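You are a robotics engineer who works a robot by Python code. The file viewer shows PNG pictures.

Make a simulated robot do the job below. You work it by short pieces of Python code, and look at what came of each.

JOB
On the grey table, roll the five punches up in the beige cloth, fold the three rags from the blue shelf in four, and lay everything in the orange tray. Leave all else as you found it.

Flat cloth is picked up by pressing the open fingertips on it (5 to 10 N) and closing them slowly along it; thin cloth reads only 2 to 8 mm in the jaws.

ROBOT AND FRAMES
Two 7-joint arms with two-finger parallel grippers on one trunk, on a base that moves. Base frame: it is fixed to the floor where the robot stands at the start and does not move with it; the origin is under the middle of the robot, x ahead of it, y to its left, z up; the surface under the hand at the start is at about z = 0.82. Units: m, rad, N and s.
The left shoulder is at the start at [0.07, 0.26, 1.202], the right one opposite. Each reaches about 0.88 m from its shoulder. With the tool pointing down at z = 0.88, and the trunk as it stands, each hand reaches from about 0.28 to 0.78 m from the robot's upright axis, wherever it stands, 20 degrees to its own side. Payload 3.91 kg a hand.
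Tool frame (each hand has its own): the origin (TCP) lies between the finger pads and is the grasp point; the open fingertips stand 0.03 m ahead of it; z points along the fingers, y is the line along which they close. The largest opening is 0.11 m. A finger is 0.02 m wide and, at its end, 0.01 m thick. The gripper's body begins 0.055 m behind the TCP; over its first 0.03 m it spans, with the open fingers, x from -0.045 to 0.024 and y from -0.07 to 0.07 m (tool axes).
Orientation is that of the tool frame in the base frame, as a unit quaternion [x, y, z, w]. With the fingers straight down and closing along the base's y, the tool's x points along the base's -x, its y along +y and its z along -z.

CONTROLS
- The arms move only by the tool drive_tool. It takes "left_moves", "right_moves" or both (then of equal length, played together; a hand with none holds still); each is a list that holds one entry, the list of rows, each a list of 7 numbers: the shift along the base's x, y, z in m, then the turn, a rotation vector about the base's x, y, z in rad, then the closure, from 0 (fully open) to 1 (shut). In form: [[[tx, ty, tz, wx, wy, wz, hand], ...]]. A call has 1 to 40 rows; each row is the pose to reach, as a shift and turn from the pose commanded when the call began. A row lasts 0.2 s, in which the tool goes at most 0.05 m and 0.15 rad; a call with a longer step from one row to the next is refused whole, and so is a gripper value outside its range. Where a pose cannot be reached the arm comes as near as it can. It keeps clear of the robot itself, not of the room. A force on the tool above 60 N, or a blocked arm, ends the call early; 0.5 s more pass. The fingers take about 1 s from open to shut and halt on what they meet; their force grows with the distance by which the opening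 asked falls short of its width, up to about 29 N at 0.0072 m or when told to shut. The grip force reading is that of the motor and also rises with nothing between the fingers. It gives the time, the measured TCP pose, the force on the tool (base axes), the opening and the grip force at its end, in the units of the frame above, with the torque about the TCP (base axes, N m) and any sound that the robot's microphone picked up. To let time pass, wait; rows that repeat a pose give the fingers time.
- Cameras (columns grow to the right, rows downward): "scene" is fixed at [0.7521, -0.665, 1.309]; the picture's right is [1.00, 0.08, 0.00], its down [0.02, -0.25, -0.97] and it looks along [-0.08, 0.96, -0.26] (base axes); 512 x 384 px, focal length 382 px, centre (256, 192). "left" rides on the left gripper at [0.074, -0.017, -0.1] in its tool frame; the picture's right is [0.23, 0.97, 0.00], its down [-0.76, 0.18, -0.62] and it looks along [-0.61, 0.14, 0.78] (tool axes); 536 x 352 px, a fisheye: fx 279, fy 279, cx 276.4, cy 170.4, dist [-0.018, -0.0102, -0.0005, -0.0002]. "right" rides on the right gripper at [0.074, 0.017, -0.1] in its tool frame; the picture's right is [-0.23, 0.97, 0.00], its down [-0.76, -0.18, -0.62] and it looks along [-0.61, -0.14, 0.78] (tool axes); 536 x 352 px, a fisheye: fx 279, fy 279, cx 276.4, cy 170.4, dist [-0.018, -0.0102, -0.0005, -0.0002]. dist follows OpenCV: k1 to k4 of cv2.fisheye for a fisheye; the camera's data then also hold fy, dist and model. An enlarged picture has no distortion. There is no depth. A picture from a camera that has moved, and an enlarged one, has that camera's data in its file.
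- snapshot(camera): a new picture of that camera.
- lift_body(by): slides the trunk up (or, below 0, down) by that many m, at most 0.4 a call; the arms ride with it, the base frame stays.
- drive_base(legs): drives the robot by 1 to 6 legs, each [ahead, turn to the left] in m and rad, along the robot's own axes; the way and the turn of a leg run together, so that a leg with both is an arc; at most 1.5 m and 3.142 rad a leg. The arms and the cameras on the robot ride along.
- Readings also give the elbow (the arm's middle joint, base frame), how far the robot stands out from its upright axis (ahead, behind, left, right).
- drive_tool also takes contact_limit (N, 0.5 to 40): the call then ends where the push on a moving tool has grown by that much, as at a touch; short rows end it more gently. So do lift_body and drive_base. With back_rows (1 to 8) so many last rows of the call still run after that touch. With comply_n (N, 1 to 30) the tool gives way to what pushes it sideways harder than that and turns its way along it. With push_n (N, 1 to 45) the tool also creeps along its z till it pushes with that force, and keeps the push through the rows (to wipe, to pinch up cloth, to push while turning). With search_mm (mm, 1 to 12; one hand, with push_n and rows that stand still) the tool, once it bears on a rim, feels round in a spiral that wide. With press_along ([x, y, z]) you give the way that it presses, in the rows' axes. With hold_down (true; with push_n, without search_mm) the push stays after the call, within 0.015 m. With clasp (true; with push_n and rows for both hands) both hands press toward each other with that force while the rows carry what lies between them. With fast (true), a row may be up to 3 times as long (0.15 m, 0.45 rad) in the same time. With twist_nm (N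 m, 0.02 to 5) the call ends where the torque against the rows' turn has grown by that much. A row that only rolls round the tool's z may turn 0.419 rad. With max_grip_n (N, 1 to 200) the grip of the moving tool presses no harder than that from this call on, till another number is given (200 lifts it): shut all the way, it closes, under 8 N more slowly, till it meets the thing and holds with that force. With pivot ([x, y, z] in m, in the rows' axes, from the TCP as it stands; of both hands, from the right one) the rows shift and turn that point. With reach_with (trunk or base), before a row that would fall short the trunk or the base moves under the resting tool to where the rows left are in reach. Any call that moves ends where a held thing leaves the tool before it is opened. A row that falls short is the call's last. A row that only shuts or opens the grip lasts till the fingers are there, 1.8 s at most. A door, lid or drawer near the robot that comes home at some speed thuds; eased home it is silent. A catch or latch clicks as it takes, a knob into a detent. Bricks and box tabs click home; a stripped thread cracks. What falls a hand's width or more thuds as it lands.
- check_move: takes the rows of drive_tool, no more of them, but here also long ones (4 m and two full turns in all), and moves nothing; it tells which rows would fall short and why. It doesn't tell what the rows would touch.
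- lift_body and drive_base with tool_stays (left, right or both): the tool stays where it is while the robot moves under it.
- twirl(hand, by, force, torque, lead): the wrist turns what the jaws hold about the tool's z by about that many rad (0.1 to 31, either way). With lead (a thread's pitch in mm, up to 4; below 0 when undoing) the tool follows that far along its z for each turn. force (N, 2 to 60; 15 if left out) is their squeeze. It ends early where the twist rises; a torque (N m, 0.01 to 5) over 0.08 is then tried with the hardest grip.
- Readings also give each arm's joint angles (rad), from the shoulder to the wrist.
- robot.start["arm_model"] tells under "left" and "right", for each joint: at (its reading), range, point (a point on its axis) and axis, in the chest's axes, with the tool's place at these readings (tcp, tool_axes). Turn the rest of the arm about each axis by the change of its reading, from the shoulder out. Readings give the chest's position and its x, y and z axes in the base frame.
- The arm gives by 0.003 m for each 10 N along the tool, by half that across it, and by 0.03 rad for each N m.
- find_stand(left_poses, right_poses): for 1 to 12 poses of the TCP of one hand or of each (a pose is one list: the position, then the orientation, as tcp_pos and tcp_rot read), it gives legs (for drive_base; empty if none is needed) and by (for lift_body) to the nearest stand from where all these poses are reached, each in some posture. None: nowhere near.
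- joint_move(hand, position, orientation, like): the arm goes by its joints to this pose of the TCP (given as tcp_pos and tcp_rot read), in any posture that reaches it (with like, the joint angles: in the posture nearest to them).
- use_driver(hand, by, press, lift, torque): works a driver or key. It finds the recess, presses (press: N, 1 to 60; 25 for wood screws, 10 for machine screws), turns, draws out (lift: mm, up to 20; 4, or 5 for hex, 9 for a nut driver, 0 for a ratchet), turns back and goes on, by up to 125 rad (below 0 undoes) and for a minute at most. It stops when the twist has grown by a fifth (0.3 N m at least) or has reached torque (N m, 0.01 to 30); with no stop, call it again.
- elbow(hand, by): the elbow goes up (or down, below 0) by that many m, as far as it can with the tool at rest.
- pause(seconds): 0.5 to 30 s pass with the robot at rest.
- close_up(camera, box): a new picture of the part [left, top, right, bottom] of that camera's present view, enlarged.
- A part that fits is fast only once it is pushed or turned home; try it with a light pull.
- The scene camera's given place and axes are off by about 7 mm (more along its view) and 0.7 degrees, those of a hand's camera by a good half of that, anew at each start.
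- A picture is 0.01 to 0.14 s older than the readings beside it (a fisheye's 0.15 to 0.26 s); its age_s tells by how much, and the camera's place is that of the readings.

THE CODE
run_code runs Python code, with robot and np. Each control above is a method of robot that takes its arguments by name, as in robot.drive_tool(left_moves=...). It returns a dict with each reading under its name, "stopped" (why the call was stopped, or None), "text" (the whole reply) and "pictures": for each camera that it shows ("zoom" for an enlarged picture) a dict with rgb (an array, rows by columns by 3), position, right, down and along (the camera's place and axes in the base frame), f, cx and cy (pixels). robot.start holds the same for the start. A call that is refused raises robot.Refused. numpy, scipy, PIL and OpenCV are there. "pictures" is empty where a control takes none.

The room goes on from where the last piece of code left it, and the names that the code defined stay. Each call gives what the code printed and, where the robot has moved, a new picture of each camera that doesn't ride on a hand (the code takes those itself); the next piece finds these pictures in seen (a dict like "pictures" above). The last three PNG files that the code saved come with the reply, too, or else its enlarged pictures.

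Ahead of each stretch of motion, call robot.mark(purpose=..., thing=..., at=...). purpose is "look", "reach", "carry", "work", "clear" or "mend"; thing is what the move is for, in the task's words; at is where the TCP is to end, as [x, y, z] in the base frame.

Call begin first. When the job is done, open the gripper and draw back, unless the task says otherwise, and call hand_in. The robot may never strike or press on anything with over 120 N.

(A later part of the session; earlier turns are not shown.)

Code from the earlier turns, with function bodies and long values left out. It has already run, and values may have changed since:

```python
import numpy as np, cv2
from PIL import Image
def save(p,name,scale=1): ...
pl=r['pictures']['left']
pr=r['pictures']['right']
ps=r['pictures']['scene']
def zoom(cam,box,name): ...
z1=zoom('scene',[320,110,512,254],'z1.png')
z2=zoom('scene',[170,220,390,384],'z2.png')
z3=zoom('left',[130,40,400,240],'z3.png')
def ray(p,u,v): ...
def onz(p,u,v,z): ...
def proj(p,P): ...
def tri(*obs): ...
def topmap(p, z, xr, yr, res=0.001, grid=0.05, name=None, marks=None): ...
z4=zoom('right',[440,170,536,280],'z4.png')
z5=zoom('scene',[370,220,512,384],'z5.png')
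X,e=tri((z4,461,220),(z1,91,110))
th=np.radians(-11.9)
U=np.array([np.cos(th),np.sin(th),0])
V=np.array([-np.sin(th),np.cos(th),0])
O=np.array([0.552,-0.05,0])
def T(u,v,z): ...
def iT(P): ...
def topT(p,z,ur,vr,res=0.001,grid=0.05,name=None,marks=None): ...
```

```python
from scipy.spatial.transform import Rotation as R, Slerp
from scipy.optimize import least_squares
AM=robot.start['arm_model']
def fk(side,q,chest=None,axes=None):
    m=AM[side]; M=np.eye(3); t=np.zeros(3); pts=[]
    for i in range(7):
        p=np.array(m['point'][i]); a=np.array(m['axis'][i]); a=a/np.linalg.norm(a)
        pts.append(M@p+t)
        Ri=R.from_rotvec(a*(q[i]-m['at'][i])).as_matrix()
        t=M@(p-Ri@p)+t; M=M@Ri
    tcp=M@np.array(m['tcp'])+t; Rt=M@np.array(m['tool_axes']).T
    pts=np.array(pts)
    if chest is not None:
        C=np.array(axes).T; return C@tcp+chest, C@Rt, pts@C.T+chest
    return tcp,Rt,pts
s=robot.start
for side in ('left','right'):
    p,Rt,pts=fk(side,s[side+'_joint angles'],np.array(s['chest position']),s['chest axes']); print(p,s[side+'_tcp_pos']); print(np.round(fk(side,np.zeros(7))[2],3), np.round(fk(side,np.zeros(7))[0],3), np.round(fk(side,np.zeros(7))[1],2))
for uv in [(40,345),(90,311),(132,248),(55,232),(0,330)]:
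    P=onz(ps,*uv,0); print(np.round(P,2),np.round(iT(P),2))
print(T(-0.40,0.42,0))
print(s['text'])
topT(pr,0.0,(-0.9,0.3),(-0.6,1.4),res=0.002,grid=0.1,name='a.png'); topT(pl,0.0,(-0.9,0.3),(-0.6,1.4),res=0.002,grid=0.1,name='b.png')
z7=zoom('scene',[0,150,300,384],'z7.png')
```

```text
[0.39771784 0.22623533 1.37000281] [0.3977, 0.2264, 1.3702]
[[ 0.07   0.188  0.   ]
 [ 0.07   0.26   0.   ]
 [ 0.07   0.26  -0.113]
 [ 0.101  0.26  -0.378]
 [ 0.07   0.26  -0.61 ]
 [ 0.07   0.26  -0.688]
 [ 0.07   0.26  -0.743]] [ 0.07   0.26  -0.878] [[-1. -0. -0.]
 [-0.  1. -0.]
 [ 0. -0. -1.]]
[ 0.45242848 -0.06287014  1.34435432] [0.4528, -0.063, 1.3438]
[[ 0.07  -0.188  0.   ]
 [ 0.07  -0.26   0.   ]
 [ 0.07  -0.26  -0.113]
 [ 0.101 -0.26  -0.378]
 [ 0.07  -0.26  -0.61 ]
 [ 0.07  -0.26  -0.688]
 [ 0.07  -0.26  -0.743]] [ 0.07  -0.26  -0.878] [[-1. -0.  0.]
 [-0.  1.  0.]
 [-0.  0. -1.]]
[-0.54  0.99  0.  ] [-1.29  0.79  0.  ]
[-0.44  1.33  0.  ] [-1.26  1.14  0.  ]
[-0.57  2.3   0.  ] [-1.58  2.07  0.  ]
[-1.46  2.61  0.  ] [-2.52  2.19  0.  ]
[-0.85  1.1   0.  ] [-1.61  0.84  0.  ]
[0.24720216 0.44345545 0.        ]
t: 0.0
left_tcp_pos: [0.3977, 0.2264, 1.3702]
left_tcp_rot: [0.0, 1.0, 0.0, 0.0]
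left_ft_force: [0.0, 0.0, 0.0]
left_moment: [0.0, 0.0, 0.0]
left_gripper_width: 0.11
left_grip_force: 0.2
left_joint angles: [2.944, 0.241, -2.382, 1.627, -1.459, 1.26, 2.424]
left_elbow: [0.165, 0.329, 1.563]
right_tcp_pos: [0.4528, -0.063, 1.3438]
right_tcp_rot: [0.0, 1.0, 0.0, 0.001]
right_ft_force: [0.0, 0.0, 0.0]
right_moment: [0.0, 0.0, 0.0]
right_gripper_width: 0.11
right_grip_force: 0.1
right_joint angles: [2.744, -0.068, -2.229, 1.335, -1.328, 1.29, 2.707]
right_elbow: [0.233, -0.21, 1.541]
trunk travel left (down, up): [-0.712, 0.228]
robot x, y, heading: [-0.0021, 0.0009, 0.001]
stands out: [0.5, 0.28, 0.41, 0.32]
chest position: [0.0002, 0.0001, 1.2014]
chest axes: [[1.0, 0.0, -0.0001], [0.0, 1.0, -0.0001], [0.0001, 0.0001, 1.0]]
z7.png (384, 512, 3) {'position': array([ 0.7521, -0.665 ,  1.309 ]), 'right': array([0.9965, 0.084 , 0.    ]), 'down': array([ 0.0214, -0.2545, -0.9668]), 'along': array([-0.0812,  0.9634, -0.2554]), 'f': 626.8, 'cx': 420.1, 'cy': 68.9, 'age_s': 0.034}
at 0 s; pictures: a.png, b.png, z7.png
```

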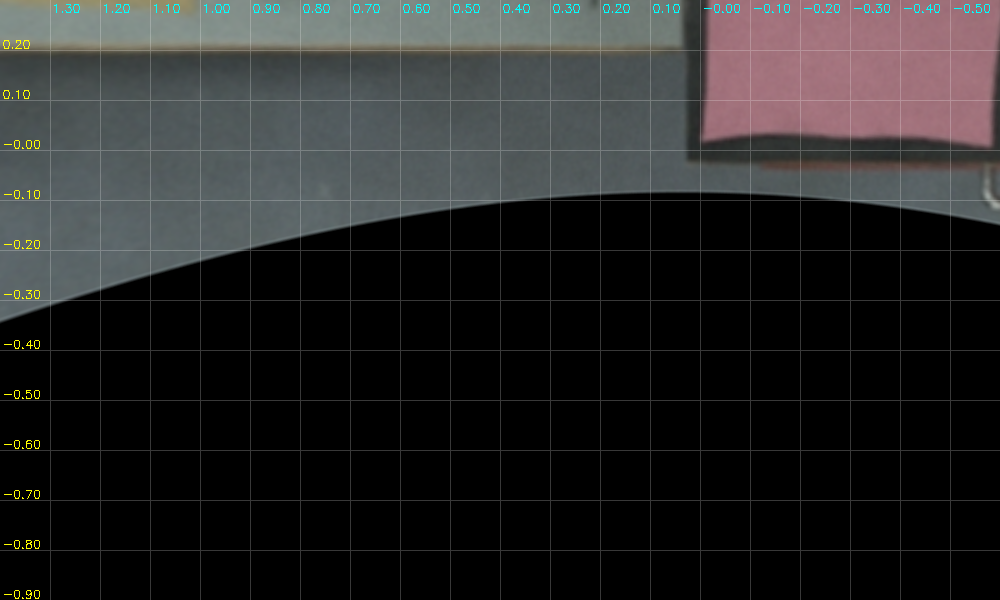

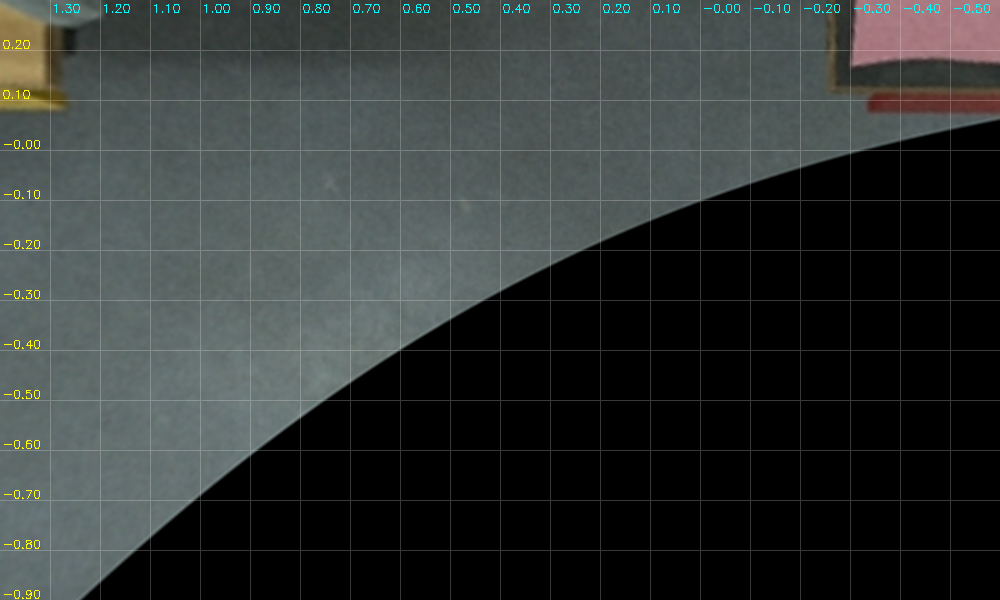

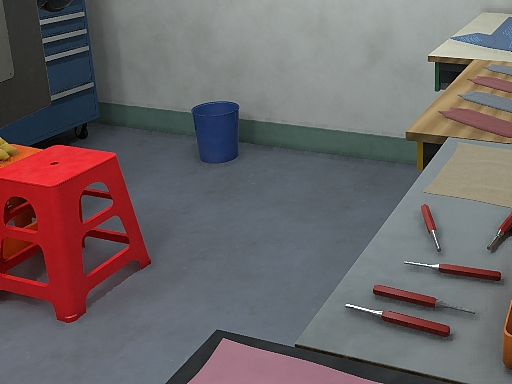

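```python
Z=np.array([0,0,1.0])
R0=np.stack([-U,V,-Z],1)
def rot(yaw=0,fwd=0,left=0):
    # yaw about z (deg), then fingers tipped toward +u by fwd, toward +v by left
    return (R.from_rotvec(U*np.radians(left))*R.from_rotvec(-V*np.radians(fwd))*R.from_rotvec(Z*np.radians(yaw))).as_matrix()@R0
print(np.round(rot(0,30,0)[:,2]@np.stack([U,V,Z],1),2),np.round(rot(0,0,30)[:,2]@np.stack([U,V,Z],1),2))
LO={s:np.array(AM[s]['range'])[:,0] for s in AM}; HI={s:np.array(AM[s]['range'])[:,1] for s in AM}
def rodr(a,t):
    K=np.array([[0,-a[2],a[1]],[a[2],0,-a[0]],[-a[1],a[0],0]]); return np.eye(3)+np.sin(t)*K+(1-np.cos(t))*K@K
AX={s:np.array(AM[s]['axis'])/np.linalg.norm(AM[s]['axis'],axis=1)[:,None] for s in AM}; PT={s:np.array(AM[s]['point']) for s in AM}
def fkj(side,q):
    m=AM[side]; M=np.eye(3); t=np.zeros(3); pts=np.zeros((7,3)); ax=np.zeros((7,3))
    for i in range(7):
        p=PT[side][i]; a=AX[side][i]; pts[i]=M@p+t; ax[i]=M@a
        Ri=rodr(a,q[i]-m['at'][i]); t=M@(p-Ri@p)+t; M=M@Ri
    tcp=M@np.array(m['tcp'])+t; Rt=M@np.array(m['tool_axes']).T
    J=np.vstack([np.cross(ax,tcp-pts).T,ax.T])
    return tcp,Rt,pts,J
def ik(side,P,Rt,chest,axes,q0,it=80,cen=0.05):
    C=np.array(axes).T; Pc=C.T@(P-chest); Rc=C.T@Rt; q=np.array(q0,float); lo,hi=LO[side],HI[side]; mid=(lo+hi)/2; half=(hi-lo)/2
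    for k in range(it):
        p,Rq,pts,J=fkj(side,q); e=np.r_[Pc-p,R.from_matrix(Rc@Rq.T).as_rotvec()]
        W=np.array([1,1,1,.3,.3,.3]); Jw=J*W[:,None]; ew=e*W
        free=np.ones(7)
        for _ in range(3):
            Jf=Jw*free; Ji=Jf.T@np.linalg.inv(Jf@Jf.T+1e-4*np.eye(6)); dq=Ji@ew
            if k<it-15: dq+=(np.eye(7)-Ji@Jf)@(-cen*((q-mid)/half)**5*free*4)
            bad=((q<=lo+1e-6)&(dq<0))|((q>=hi-1e-6)&(dq>0))
            if not bad.any(): break
            free[bad]=0
        dq*=min(1,0.4/(np.abs(dq).max()+1e-9)); q=np.clip(q+dq,lo,hi)
    p,Rq,pts,J=fkj(side,q); ep=np.linalg.norm(Pc-p); er=np.linalg.norm(R.from_matrix(Rc@Rq.T).as_rotvec())
    return q,ep,er,pts@C.T+chest
rng=np.random.default_rng(0)
def best(side,P,Rt,chest,axes,n=5):
    out=[]
    seeds=[np.array([0.5,0.6,0,1.4,0,0,0]),np.array([1.5,1.2,-1.0,1.4,-0.5,0.5,1.0]),np.array(robot.start[side+'_joint angles'])]+[rng.uniform(LO[side],HI[side]) for _ in range(n-3)]
    for q0 in seeds:
        q,ep,er,pts=ik(side,P,Rt,chest,axes,q0)
        if ep<0.002 and er<0.02: out.append((np.minimum(q-LO[side],HI[side]-q).min(),q,pts))
    if not out: return None
    return max(out,key=lambda o:o[0])
tests=[('punch5','right',(0.11,0.07,0.845),rot(0)),('punch2','right',(0.2,0.34,0.845),rot(80)),('punch2L','left',(0.2,0.34,0.845),rot(-100)),
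('place R','right',(0.14,0.54,0.845),rot(90)),('place L','left',(0.14,0.54,0.845),rot(-90)),
('roll0 L','left',(0.12,0.54,0.85),rot(-90,35)),('roll1 L','left',(0.16,0.54,0.86),rot(-90,-50)),('roll1 L2','left',(0.16,0.54,0.86),rot(90,-50)),
('roll0 R','right',(0.12,0.54,0.85),rot(90,35)),('roll1 R','right',(0.16,0.54,0.86),rot(90,-50)),('roll1 R2','right',(0.16,0.54,0.86),rot(-90,-50)),
('shelf R','right',(0.45,0.05,1.15),rot(0,25)),('shelf L','left',(0.32,0.25,1.15),rot(0,15)),('shelf L2','left',(0.32,0.65,1.15),rot(0,15)),
('tray','right',(0.42,0.1,0.85),rot(0,45)),('near','right',(0.0,0.3,0.845),rot(0,0))]
for su,h in [(-0.40,1.2),(-0.40,1.35),(-0.33,1.35),(-0.40,1.42)]:
    chest=T(su,0.42,h); axes=[U,V,Z]; print('stand',su,h)
    for n,side,p,Rt in tests:
        b=best(side,T(*p),Rt,chest,axes)
        print('  ',n, None if b is None else (round(b[0],2),np.round(b[1],2).tolist(),'elbow',np.round(iT(b[2][3]),2).tolist()))
```

```text
[ 0.5  -0.   -0.87] [ 0.    0.5  -0.87]
stand -0.4 1.2
   punch5 (np.float64(0.21), [1.56, 0.79, -1.88, 1.71, -1.25, -0.05, 2.48], 'elbow', [-0.04, -0.09, 1.19])
   punch2 (np.float64(0.26), [1.57, 0.04, -1.97, 1.1, -1.21, 0.17, 1.27], 'elbow', [0.05, 0.17, 1.19])
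   punch2L None
   place R None
   place L (np.float64(0.29), [1.6, 0.22, -1.97, 1.52, -1.18, 0.05, 1.3], 'elbow', [0.05, 0.74, 1.2])
   roll0 L (np.float64(0.29), [0.31, 0.13, -0.51, 2.04, -0.29, -1.72, -0.76], 'elbow', [-0.19, 0.71, 0.85])
   roll1 L None
   roll1 L2 None
   roll0 R (np.float64(0.22), [0.72, -0.18, -1.25, 1.49, 0.35, -1.71, -0.66], 'elbow', [-0.08, 0.26, 0.93])
   roll1 R None
   roll1 R2 None
   shelf R None
   shelf L None
   shelf L2 (np.float64(0.12), [2.05, 0.11, -2.17, 0.71, -1.35, 0.57, 2.17], 'elbow', [0.01, 0.7, 1.36])
   tray (np.float64(0.71), [1.02, 0.35, -0.69, 0.75, -0.53, -0.64, 0.99], 'elbow', [-0.01, 0.05, 1.03])
   near None
stand -0.4 1.35
   punch5 (np.float64(0.3), [1.09, 0.71, -1.58, 1.35, -1.16, -0.28, 2.16], 'elbow', [-0.06, -0.06, 1.21])
   punch2 (np.float64(0.33), [0.91, -0.08, -0.58, 0.52, -1.13, -1.12, 0.12], 'elbow', [-0.02, 0.21, 1.14])
   punch2L None
   place R None
   place L (np.float64(0.31), [1.2, 0.17, -1.79, 1.13, -1.16, -0.21, 0.95], 'elbow', [0.02, 0.72, 1.21])
   roll0 L (np.float64(0.81), [0.76, 0.43, -1.4, 1.67, -0.63, -1.2, 0.43], 'elbow', [-0.08, 0.81, 1.1])
   roll1 L None
   roll1 L2 None
   roll0 R (np.float64(0.21), [0.79, -0.19, -1.45, 1.08, -0.52, -1.25, 0.38], 'elbow', [-0.07, 0.26, 1.1])
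   roll1 R None
   roll1 R2 None
   shelf R None
   shelf L None
   shelf L2 (np.float64(0.17), [1.76, 0.27, -1.84, 0.91, -1.3, 0.12, 2.24], 'elbow', [0.04, 0.75, 1.41])
   tray None
   near (np.float64(0.13), [0.11, 0.06, -0.59, 1.8, 0.39, -1.88, 0.21], 'elbow', [-0.26, 0.15, 0.98])
stand -0.33 1.35
   punch5 (np.float64(0.31), [1.02, 0.83, -1.59, 1.65, -1.16, -0.39, 2.3], 'elbow', [-0.02, -0.1, 1.2])
   punch2 (np.float64(0.29), [1.2, 0.09, -1.79, 1.1, -1.17, -0.22, 1.18], 'elbow', [0.09, 0.16, 1.2])
   punch2L (np.float64(0.06), [0.8, -0.34, -0.6, 0.56, -0.9, -1.3, -0.21], 'elbow', [0.01, 0.54, 1.12])
   place R (np.float64(0.02), [0.75, -0.38, -0.73, 0.65, -1.11, -1.29, 0.3], 'elbow', [-0.01, 0.32, 1.11])
   place L (np.float64(0.31), [1.2, 0.26, -1.85, 1.47, -1.16, -0.32, 1.2], 'elbow', [0.09, 0.75, 1.21])
   roll0 L (np.float64(0.66), [0.71, 0.47, -1.48, 1.85, -0.66, -1.34, 0.57], 'elbow', [-0.03, 0.82, 1.09])
   roll1 L None
   roll1 L2 None
   roll0 R (np.float64(0.26), [0.69, -0.14, -1.48, 1.3, -0.49, -1.44, 0.39], 'elbow', [-0.02, 0.24, 1.07])
   roll1 R None
   roll1 R2 None
   shelf R (np.float64(0.52), [1.2, 0.24, 0.15, 0.73, -0.93, -1.49, 0.66], 'elbow', [0.09, 0.07, 1.25])
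   shelf L None
   shelf L2 (np.float64(0.19), [1.83, 0.44, -1.87, 1.42, -1.28, 0.04, 2.56], 'elbow', [0.09, 0.81, 1.43])
   tray (np.float64(0.73), [0.91, 0.43, -1.26, 0.77, -0.26, -0.38, 1.38], 'elbow', [0.03, 0.03, 1.14])
   near (np.float64(0.13), [-0.09, 0.05, -0.49, 1.98, -0.01, -1.88, 0.5], 'elbow', [-0.27, 0.16, 0.97])
stand -0.4 1.42
   punch5 (np.float64(0.48), [0.34, 0.13, 0.27, 1.18, -0.81, -1.52, 0.51], 'elbow', [-0.18, 0.1, 1.08])
   punch2 (np.float64(0.24), [0.77, -0.16, -0.37, 0.45, -0.41, -1.19, -0.64], 'elbow', [-0.05, 0.23, 1.17])
   punch2L None
   place R None
   place L (np.float64(0.36), [1.01, 0.1, -1.6, 0.8, -1.11, -0.34, 0.63], 'elbow', [-0.01, 0.69, 1.22])
   roll0 L (np.float64(0.79), [0.61, 0.39, -1.41, 1.46, -0.12, -1.08, -0.05], 'elbow', [-0.12, 0.79, 1.13])
   roll1 L None
   roll1 L2 None
   roll0 R (np.float64(0.15), [0.68, -0.26, -1.51, 0.8, -0.1, -1.06, 0.03], 'elbow', [-0.1, 0.29, 1.14])
   roll1 R None
   roll1 R2 None
   shelf R None
   shelf L None
   shelf L2 (np.float64(0.2), [1.6, 0.28, -1.71, 0.87, -1.27, -0.04, 2.17], 'elbow', [0.04, 0.75, 1.43])
   tray None
   near (np.float64(0.36), [0.08, 0.0, -0.58, 1.57, 0.63, -1.65, -0.05], 'elbow', [-0.27, 0.18, 1.05])
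at 0 s; pictures: none, as the robot has not moved
```

```python
import time
t0=time.time()
def sweep(side,p,mk,chest,axes,angs):
    b=best(side,T(*p),mk(angs[0]),chest,axes,n=4)
    if b is None: return None
    q=b[1]; last=angs[0]
    for a in angs[1:]:
        Rt=mk(a)
        q2,ep,er,pts=ik(side,T(*p),Rt,chest,axes,q,it=40)
        if ep>0.002 or er>0.02: break
        q=q2; last=a
    return last,np.round(q,2).tolist()
for su in (-0.30,-0.36):
  for h in (1.30,1.42):
    for sv in (0.30,0.42):
      chest=T(su,sv,h); axes=[U,V,Z]
      for uu in (0.06,0.14):
        print(su,h,sv,uu,sweep('left',(uu,0.54,0.85),lambda a:rot(-90,a),chest,axes,list(range(35,-66,-10))))
print(time.time()-t0)
```

```text
-0.3 1.3 0.3 0.06 (-55, [1.35, 0.22, -2.36, 1.23, -1.29, 0.87, 0.84])
-0.3 1.3 0.3 0.14 (-45, [1.39, 0.12, -2.44, 0.97, -1.29, 0.92, 0.71])
-0.3 1.3 0.42 0.06 (5, [0.04, 0.12, -0.61, 2.09, 0.16, -1.99, -1.1])
-0.3 1.3 0.42 0.14 (5, [0.18, 0.02, -0.49, 1.87, 0.16, -1.95, -1.24])
-0.3 1.42 0.3 0.06 (-45, [1.08, 0.16, -2.24, 0.85, -1.29, 0.62, 0.68])
-0.3 1.42 0.3 0.14 (-25, [0.31, -0.05, 0.08, 1.21, -0.25, -1.96, -1.37])
-0.3 1.42 0.42 0.06 (-25, [0.13, -0.1, -0.36, 1.42, 0.27, -2.0, -1.46])
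-0.3 1.42 0.42 0.14 (-45, [0.66, -0.19, 0.09, 0.44, -0.35, -1.9, -1.06])
-0.36 1.3 0.3 0.06 (-45, [1.39, 0.2, -2.34, 1.11, -1.29, 0.8, 0.79])
-0.36 1.3 0.3 0.14 (-35, [1.39, 0.08, -2.45, 0.8, -1.26, 0.88, 0.66])
-0.36 1.3 0.42 0.06 (5, [0.13, 0.03, -0.5, 1.93, 0.13, -1.96, -1.19])
-0.36 1.3 0.42 0.14 (-5, [0.35, -0.13, -0.26, 1.55, -0.0, -2.01, -1.28])
-0.36 1.42 0.3 0.06 (-35, [1.1, 0.15, -2.16, 0.74, -1.27, 0.51, 0.63])
-0.36 1.42 0.3 0.14 (-25, [1.13, 0.02, -2.43, 0.49, -1.07, 0.73, 0.66])
-0.36 1.42 0.42 0.06 (-45, [0.53, -0.2, -0.18, 0.67, 0.3, -2.01, -1.6])
-0.36 1.42 0.42 0.14 (-25, [0.76, -0.11, -0.06, 0.36, -0.9, -1.55, -0.54])
4.246239423751831
at 0 s; pictures: none, as the robot has not moved
```

```python
def ikz(side,P,zdir,chest,q0,it=45):
    Pc=P-chest; q=np.array(q0,float); lo,hi=LO[side]+0.03,HI[side]-0.03
    for k in range(it):
        p,Rq,pts,J=fkj(side,q); z=Rq[:,2]; e=np.r_[Pc-p,0.3*(zdir-z)]
        Jw=np.vstack([J[:3],0.3*np.cross(J[3:].T,z).T]); free=np.ones(7)
        if np.linalg.norm(e)<5e-4: return q
        for _ in range(3):
            Jf=Jw*free; dq=Jf.T@np.linalg.solve(Jf@Jf.T+2e-4*np.eye(6),e)
            bad=((q<=lo+1e-6)&(dq<0))|((q>=hi-1e-6)&(dq>0))
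            if not bad.any(): break
            free[bad]=0
        dq*=min(1,0.4/(np.abs(dq).max()+1e-9)); q=np.clip(q+dq,lo,hi)
    return None
up=np.array([1.5,0.3,-2.0,1.3,-1.2,0.3,1.0]); dn=np.array([0.4,0.1,-0.3,1.5,0,-1.5,0])
def rmap(h,z,fwd,left=0):
    print('trunk',h,'z',z,'fwd',fwd,'left',left,' (left arm; columns y=0.5..-0.25)')
    zd=(R.from_rotvec([np.radians(left),0,0])*R.from_rotvec([0,-np.radians(fwd),0])).apply([0,0,-1])
    for x in np.arange(0.85,0.24,-0.05):
        s=''
        for y in np.arange(0.5,-0.26,-0.05):
            a=ikz('left',np.array([x,y,z]),zd,np.array([0,0,h]),up) is not None
            b=ikz('left',np.array([x,y,z]),zd,np.array([0,0,h]),dn) is not None
            s+=('|' if abs(y)<1e-6 else ' ')+('#' if a and b else 'u' if a else 'd' if b else '.')
        print('%.2f'%x,s)
rmap(1.2,0.845,0); rmap(1.33,0.845,0); rmap(1.2,0.845,-45); rmap(1.3,0.845,25)
```

```text
trunk 1.2 z 0.845 fwd 0 left 0  (left arm; columns y=0.5..-0.25)
0.85  . . . . . . . . . .|. . . . . .
0.80  . . . . . . . . . .|. . . . . .
0.75  . . . . . . . . . .|. . . . . .
0.70  . d d d # # # d d d|. . . . . .
0.65  # # # # # # # # # #|d . . . . .
0.60  # u u u u u u u u u|# . . . . .
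0.55  u u u u u u u u u u|u u . . . .
0.50  u u u u u u u u u u|u u u . . .
0.45  u u u u u u u u u u|u u u . . .
0.40  u u u u u u u u u u|u u u . . .
0.35  u u u u u u u u u u|u u u . . .
0.30  u u u u . . . u u u|u u u . . .
0.25  u u . . . . . . u u|u u . . . .
trunk 1.33 z 0.845 fwd 0 left 0  (left arm; columns y=0.5..-0.25)
0.85  . . . . . . . . . .|. . . . . .
0.80  . . . . . . . . . .|. . . . . .
0.75  . . . . . . . . . .|. . . . . .
0.70  . . . . . . . . . .|. . . . . .
0.65  . d # # # # # # d d|. . . . . .
0.60  # # # # # # # # # #|# d . . . .
0.55  # # # # # # # # # #|# # . . . .
0.50  # # # # # # # # # #|# # # . . .
0.45  # # # # # # # # # #|# # # . . .
0.40  # # # # # # # # # #|# # # . . .
0.35  # # # # # # # # # #|# # # d . .
0.30  # # # # # # # # # #|# # # d . .
0.25  # # # # # # # # # #|# # # d . .
trunk 1.2 z 0.845 fwd -45 left 0  (left arm; columns y=0.5..-0.25)
0.85  . . . . . . . . . .|. . . . . .
0.80  . . . . . . . . . .|. . . . . .
0.75  . . . . . . . . . .|. . . . . .
0.70  . . . . . . . . . .|. . . . . .
0.65  . . . . . . . . . .|. . . . . .
0.60  . . . . . . . . . .|. . . . . .
0.55  . . . . . . . . . .|. . . . . .
0.50  . . . . . . . . . .|. . . . . .
0.45  . . . u u u u u u u|u . . . . .
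0.40  . u u u u u u u u u|u u . . . .
0.35  u u u u u u u u u u|u u . . . .
0.30  u u u u u u u u u u|u u u . . .
0.25  u u u u u u u u u u|u u u . . .
trunk 1.3 z 0.845 fwd 25 left 0  (left arm; columns y=0.5..-0.25)
0.85  . . . . . . . . . .|. . . . . .
0.80  . . . . . . . . . .|. . . . . .
0.75  . d # # # # # # d .|. . . . . .
0.70  # # # # # # # # # #|# . . . . .
0.65  # # # # # # # # # #|# # # . . .
0.60  # # # # # # # # # #|# # # . . .
0.55  # # # # # # # # # #|# # # # . .
0.50  # # # # # # # # # #|# # # # . .
0.45  # # # # # # # # # #|# # # # . .
0.40  # # # # # # # # # #|# # # d # .
0.35  # # # # # # # # # #|# d d d # .
0.30  # # # # # d d d d d|d d d d # .
0.25  # # # # # # d d d d|d d d d # .
at 0 s; pictures: none, as the robot has not moved
```

```python
def sim_legs(p,legs):
    x,y,h=p
    for d,t in legs:
        if abs(t)<1e-9: x+=d*np.cos(h); y+=d*np.sin(h)
        else:
            r=d/t; x+=r*(np.sin(h+t)-np.sin(h)); y+=-r*(np.cos(h+t)-np.cos(h)); h+=t
    return np.array([x,y,h])
p0=np.array(robot.start['robot x, y, heading']); G=T(-0.45,0.41,0)
def legs_of(a): return [[0.03,a[0]],[a[1],0],[0.11,th-p0[2]-a[0]]]
sol=least_squares(lambda a:sim_legs(p0,legs_of(a))[:2]-G[:2],[1.2,0.35]).x
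legs=[[float(a),float(b)] for a,b in legs_of(sol)]; print(legs,sim_legs(p0,legs),G)
robot.mark(purpose='reach',thing='grey table with the punches',at=[float(x) for x in T(0.0,0.35,1.344)])
S=robot.drive_base(legs=legs); print(S['text'])
print(iT([*S['robot x, y, heading'][:2],0]),np.degrees(S['robot x, y, heading'][2]))
pl1=robot.snapshot(camera='left')['pictures']['left']; pr1=robot.snapshot(camera='right')['pictures']['right']
save(pl1,'l.png',2); save(pr1,'r.png',2)
z7=zoom('scene',[0,150,300,384],'z7.png')
```

```text
[[0.03, 1.327659830787513], [0.3842191815644488, 0.0], [0.11, -1.5363540117748382]] [ 0.19621467  0.44398057 -0.20769418] [0.19621467 0.44398057 0.        ]
t: 9.7
left_tcp_pos: [0.6348, 0.5808, 1.3701]
left_tcp_rot: [0.111, 0.994, 0.0, 0.0]
left_ft_force: [0.1, 0.3, 0.0]
left_moment: [-0.04, 0.01, -0.01]
left_gripper_width: 0.11
left_grip_force: 0.2
left_joint angles: [2.943, 0.241, -2.381, 1.625, -1.463, 1.258, 2.424]
left_elbow: [0.431, 0.732, 1.562]
right_tcp_pos: [0.6242, 0.2864, 1.3436]
right_tcp_rot: [0.111, 0.994, 0.0, 0.001]
right_ft_force: [-0.1, -0.3, 0.3]
right_moment: [0.05, -0.01, 0.0]
right_gripper_width: 0.11
right_grip_force: 0.1
right_joint angles: [2.742, -0.066, -2.227, 1.337, -1.332, 1.286, 2.707]
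right_elbow: [0.378, 0.191, 1.54]
trunk travel left (down, up): [-0.712, 0.228]
robot x, y, heading: [0.1965, 0.4464, -0.225]
stands out: [0.5, 0.28, 0.41, 0.32]
chest position: [0.1968, 0.4482, 1.2014]
chest axes: [[0.9752, -0.2213, 0.0002], [0.2213, 0.9752, -0.0006], [-0.0001, 0.0006, 1.0]]
[-0.4502197   0.41242627  0.        ] -12.891550390443523
z7.png (384, 512, 3) {'position': array([ 0.7521, -0.665 ,  1.309 ]), 'right': array([0.9965, 0.084 , 0.    ]), 'down': array([ 0.0214, -0.2545, -0.9668]), 'along': array([-0.0812,  0.9634, -0.2554]), 'f': 626.8, 'cx': 420.1, 'cy': 68.9, 'age_s': 0.024}
at 10 s; pictures: scene, l.png, r.png, z7.png
```

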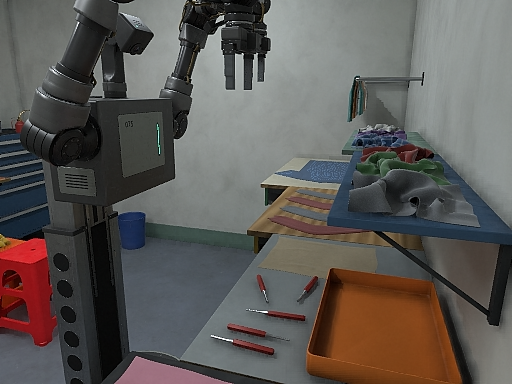

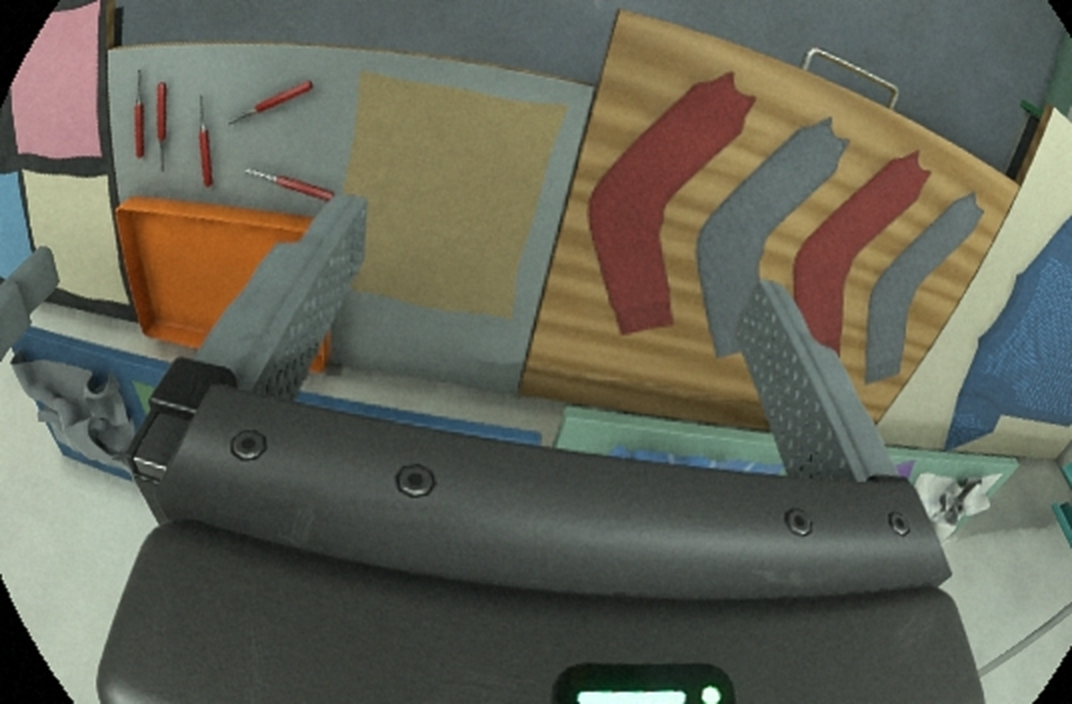

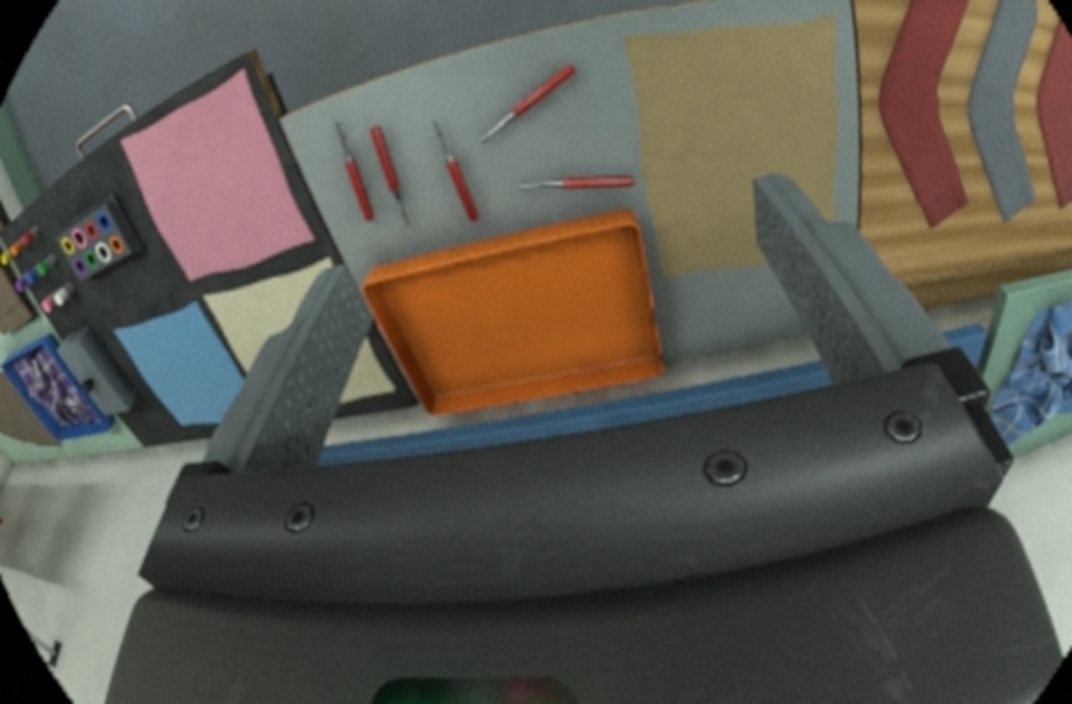

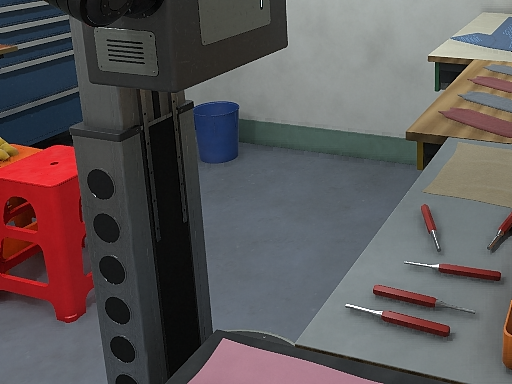

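```python
robot.mark(purpose='reach',thing='grey table with the punches',at=[float(x) for x in T(0.13,0.345,1.344)])
S=robot.drive_base(legs=[[0.13,0.017]]); print(S['text'])
print(iT([*S['robot x, y, heading'][:2],0]),np.degrees(S['robot x, y, heading'][2]))
def snap(c): return robot.snapshot(camera=c)['pictures'][c]
pl2=snap('left'); pr2=snap('right')
save(pl2,'l.png',2); save(pr2,'r.png',2)
ims=[topT(p,0.818,(-0.02,0.40),(-0.02,0.72),res=0.0012) for p in (pl1,pr1,pl2,pr2)]
Image.fromarray(np.vstack([np.hstack(ims[:2]),np.hstack(ims[2:])])).save('a.png')
```

```text
t: 11.6
left_tcp_pos: [0.7574, 0.5592, 1.3704]
left_tcp_rot: [0.104, 0.995, 0.0, 0.0]
left_ft_force: [-0.2, 0.3, 0.3]
left_moment: [-0.03, -0.02, 0.0]
left_gripper_width: 0.11
left_grip_force: 0.2
left_joint angles: [2.943, 0.241, -2.381, 1.625, -1.463, 1.258, 2.424]
left_elbow: [0.552, 0.708, 1.562]
right_tcp_pos: [0.7513, 0.2647, 1.3439]
right_tcp_rot: [0.104, 0.995, 0.0, 0.002]
right_ft_force: [-0.2, -0.3, 0.3]
right_moment: [0.05, -0.02, 0.01]
right_gripper_width: 0.11
right_grip_force: 0.0
right_joint angles: [2.742, -0.066, -2.227, 1.337, -1.332, 1.286, 2.707]
right_elbow: [0.508, 0.166, 1.54]
trunk travel left (down, up): [-0.712, 0.228]
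robot x, y, heading: [0.3218, 0.4207, -0.209]
stands out: [0.5, 0.28, 0.41, 0.32]
chest position: [0.3215, 0.4201, 1.2014]
chest axes: [[0.9785, -0.2061, 0.0008], [0.2061, 0.9785, 0.0], [-0.0008, 0.0002, 1.0]]
[-0.32231308  0.41311598  0.        ] -11.974817918234205
at 12 s; pictures: scene, l.png, r.png, a.png
```

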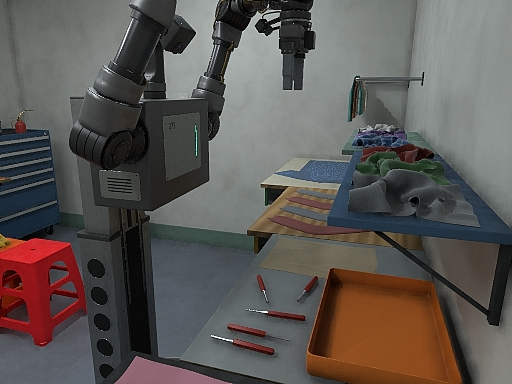

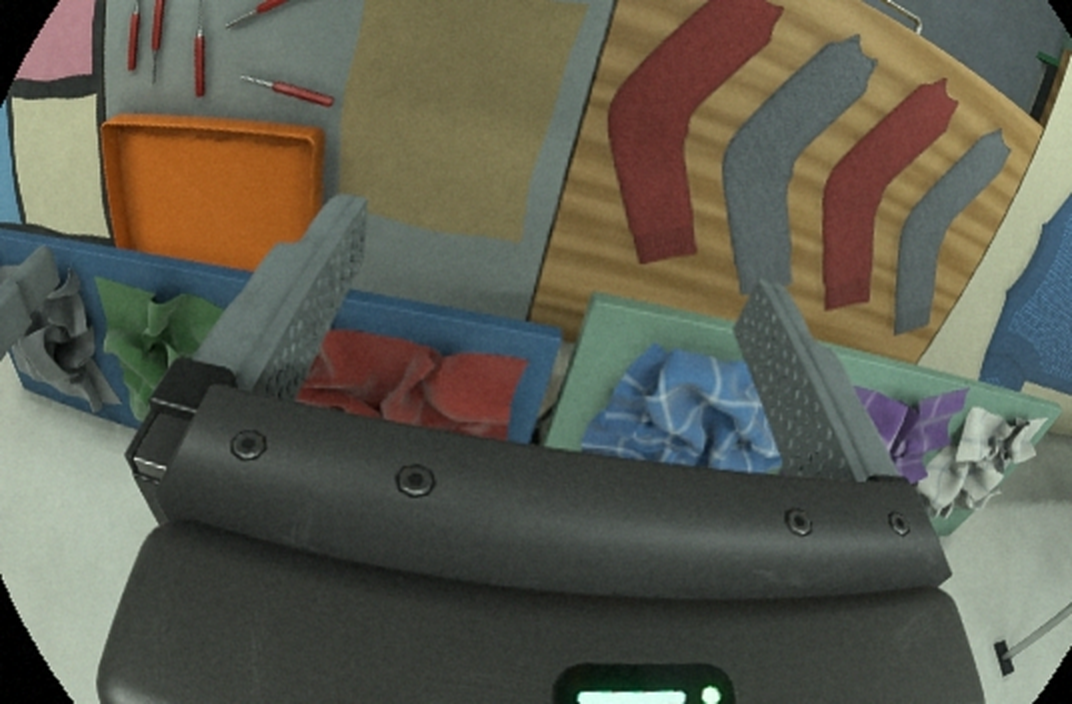

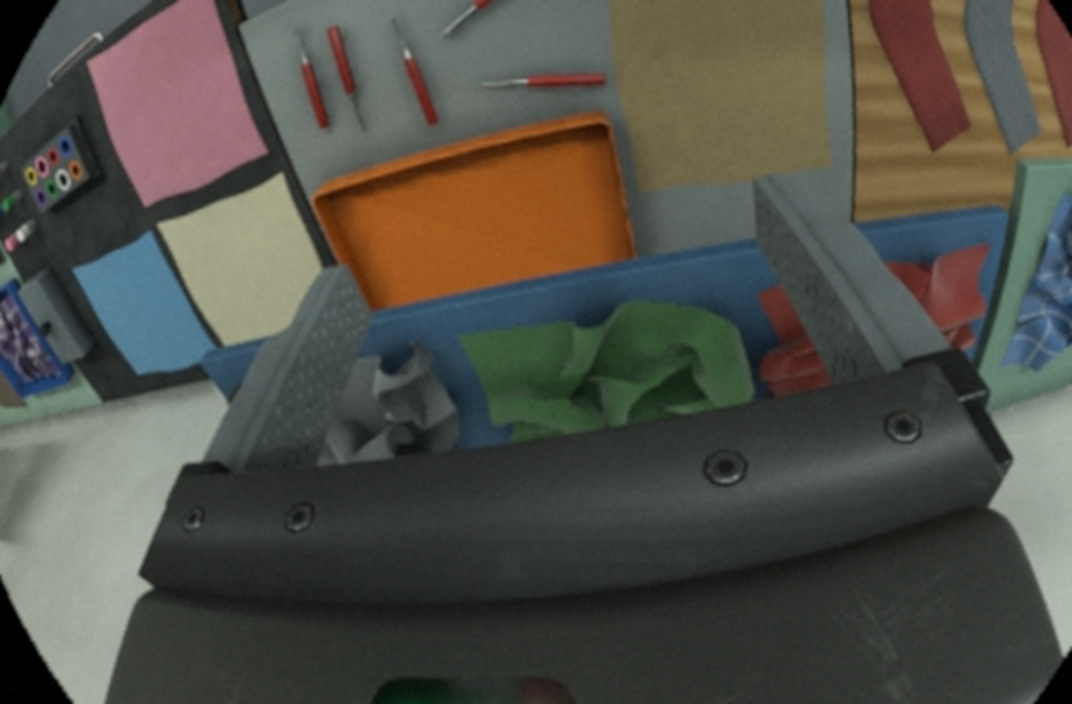

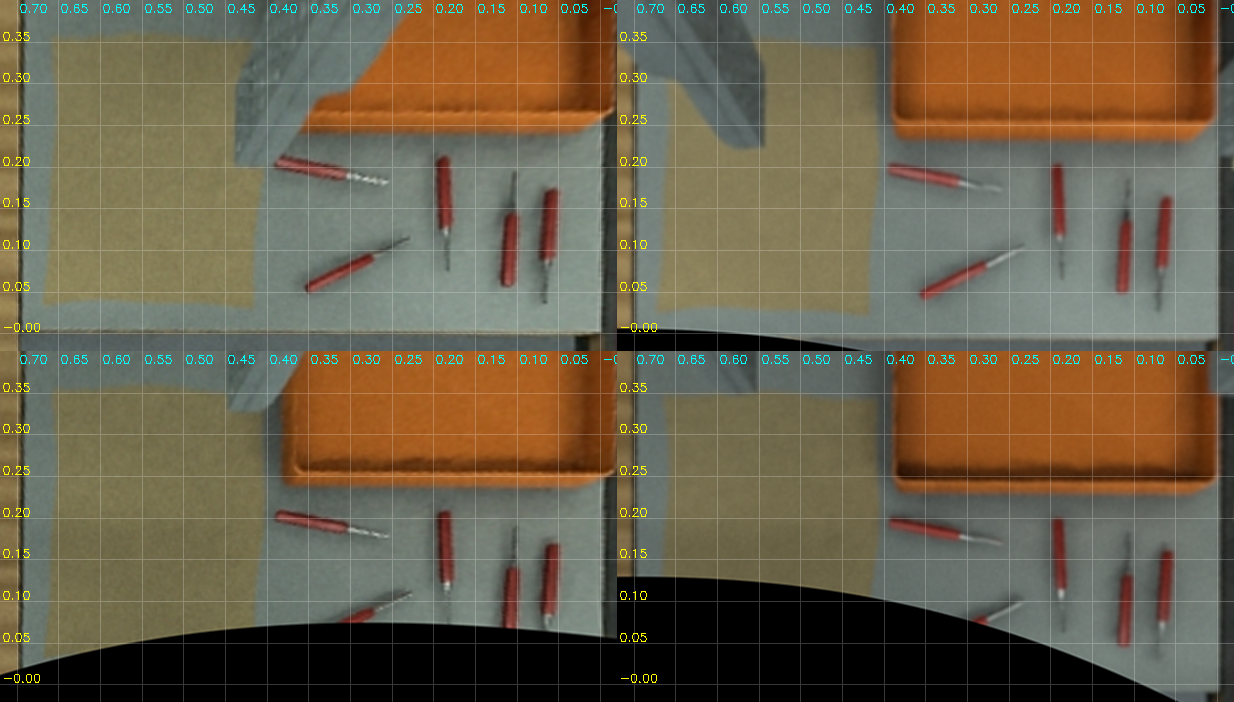

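```python
def cz(cam,box): return robot.close_up(camera=cam,box=box)['pictures']['zoom']
def toolpose(S,side): return np.array(S[side+'_tcp_pos']),R.from_quat(S[side+'_tcp_rot']).as_matrix()
ZS={}
ims=[]
for side,boxes in (('left',[[145,85,205,145],[350,125,410,185]]),('right',[[140,120,200,180],[360,75,420,135]])):
    P,Rt=toolpose(S,side)
    for i,b in enumerate(boxes):
        p=cz(side,b); ZS[side,i]=p; im=p['rgb'].copy()
        sg=-1 if i==0 else 1
        for x in (-0.01,0.01):
            for y in (0.055,0.065):
                uv=proj(p,P+Rt@np.array([x,sg*y,0.03])); cv2.circle(im,(int(uv[0]),int(uv[1])),3,(255,0,255) if y==0.055 else (0,255,0),-1); print(side,i,x,sg*y,np.round(uv,1))
        ims.append(im)
Image.fromarray(np.vstack([np.hstack(ims[:2]),np.hstack(ims[2:])])).save('a.png')
rl1=cz('left',[0,110,130,230]); rl2=cz('left',[140,130,290,240]); rr1=cz('right',[140,130,290,250]); rr2=cz('right',[220,120,400,240])
Image.fromarray(np.vstack([np.hstack([rl1['rgb'],rl2['rgb']]),np.hstack([rr1['rgb'],rr2['rgb']])])).save('b.png')
ims=[topT(p,1.125,(0.24,0.54),(-0.03,0.73),res=0.0008) for p in (pl2,pr2)]
Image.fromarray(np.vstack(ims)).save('c.png')
```

```text
left 0 -0.01 -0.055 [305.9 403.4]
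left 0 -0.01 -0.065 [165.3 376.2]
left 0 0.01 -0.055 [305.1 151.4]
left 0 0.01 -0.065 [151.6 118.9]
left 1 -0.01 0.055 [105.  357.1]
left 1 -0.01 0.065 [218.4 379. ]
left 1 0.01 0.055 [217.  151.8]
left 1 0.01 0.065 [338.4 177.5]
right 0 -0.01 -0.055 [459.6 369.1]
right 0 -0.01 -0.065 [346.6 391.2]
right 0 0.01 -0.055 [348.5 162.3]
right 0 0.01 -0.065 [227.6 188.2]
right 1 -0.01 0.055 [122.8 450.8]
right 1 -0.01 0.065 [253.8 425.1]
right 1 0.01 0.055 [123.3 213.3]
right 1 0.01 0.065 [266.2 182.8]
at 12 s; pictures: a.png, b.png, c.png
```

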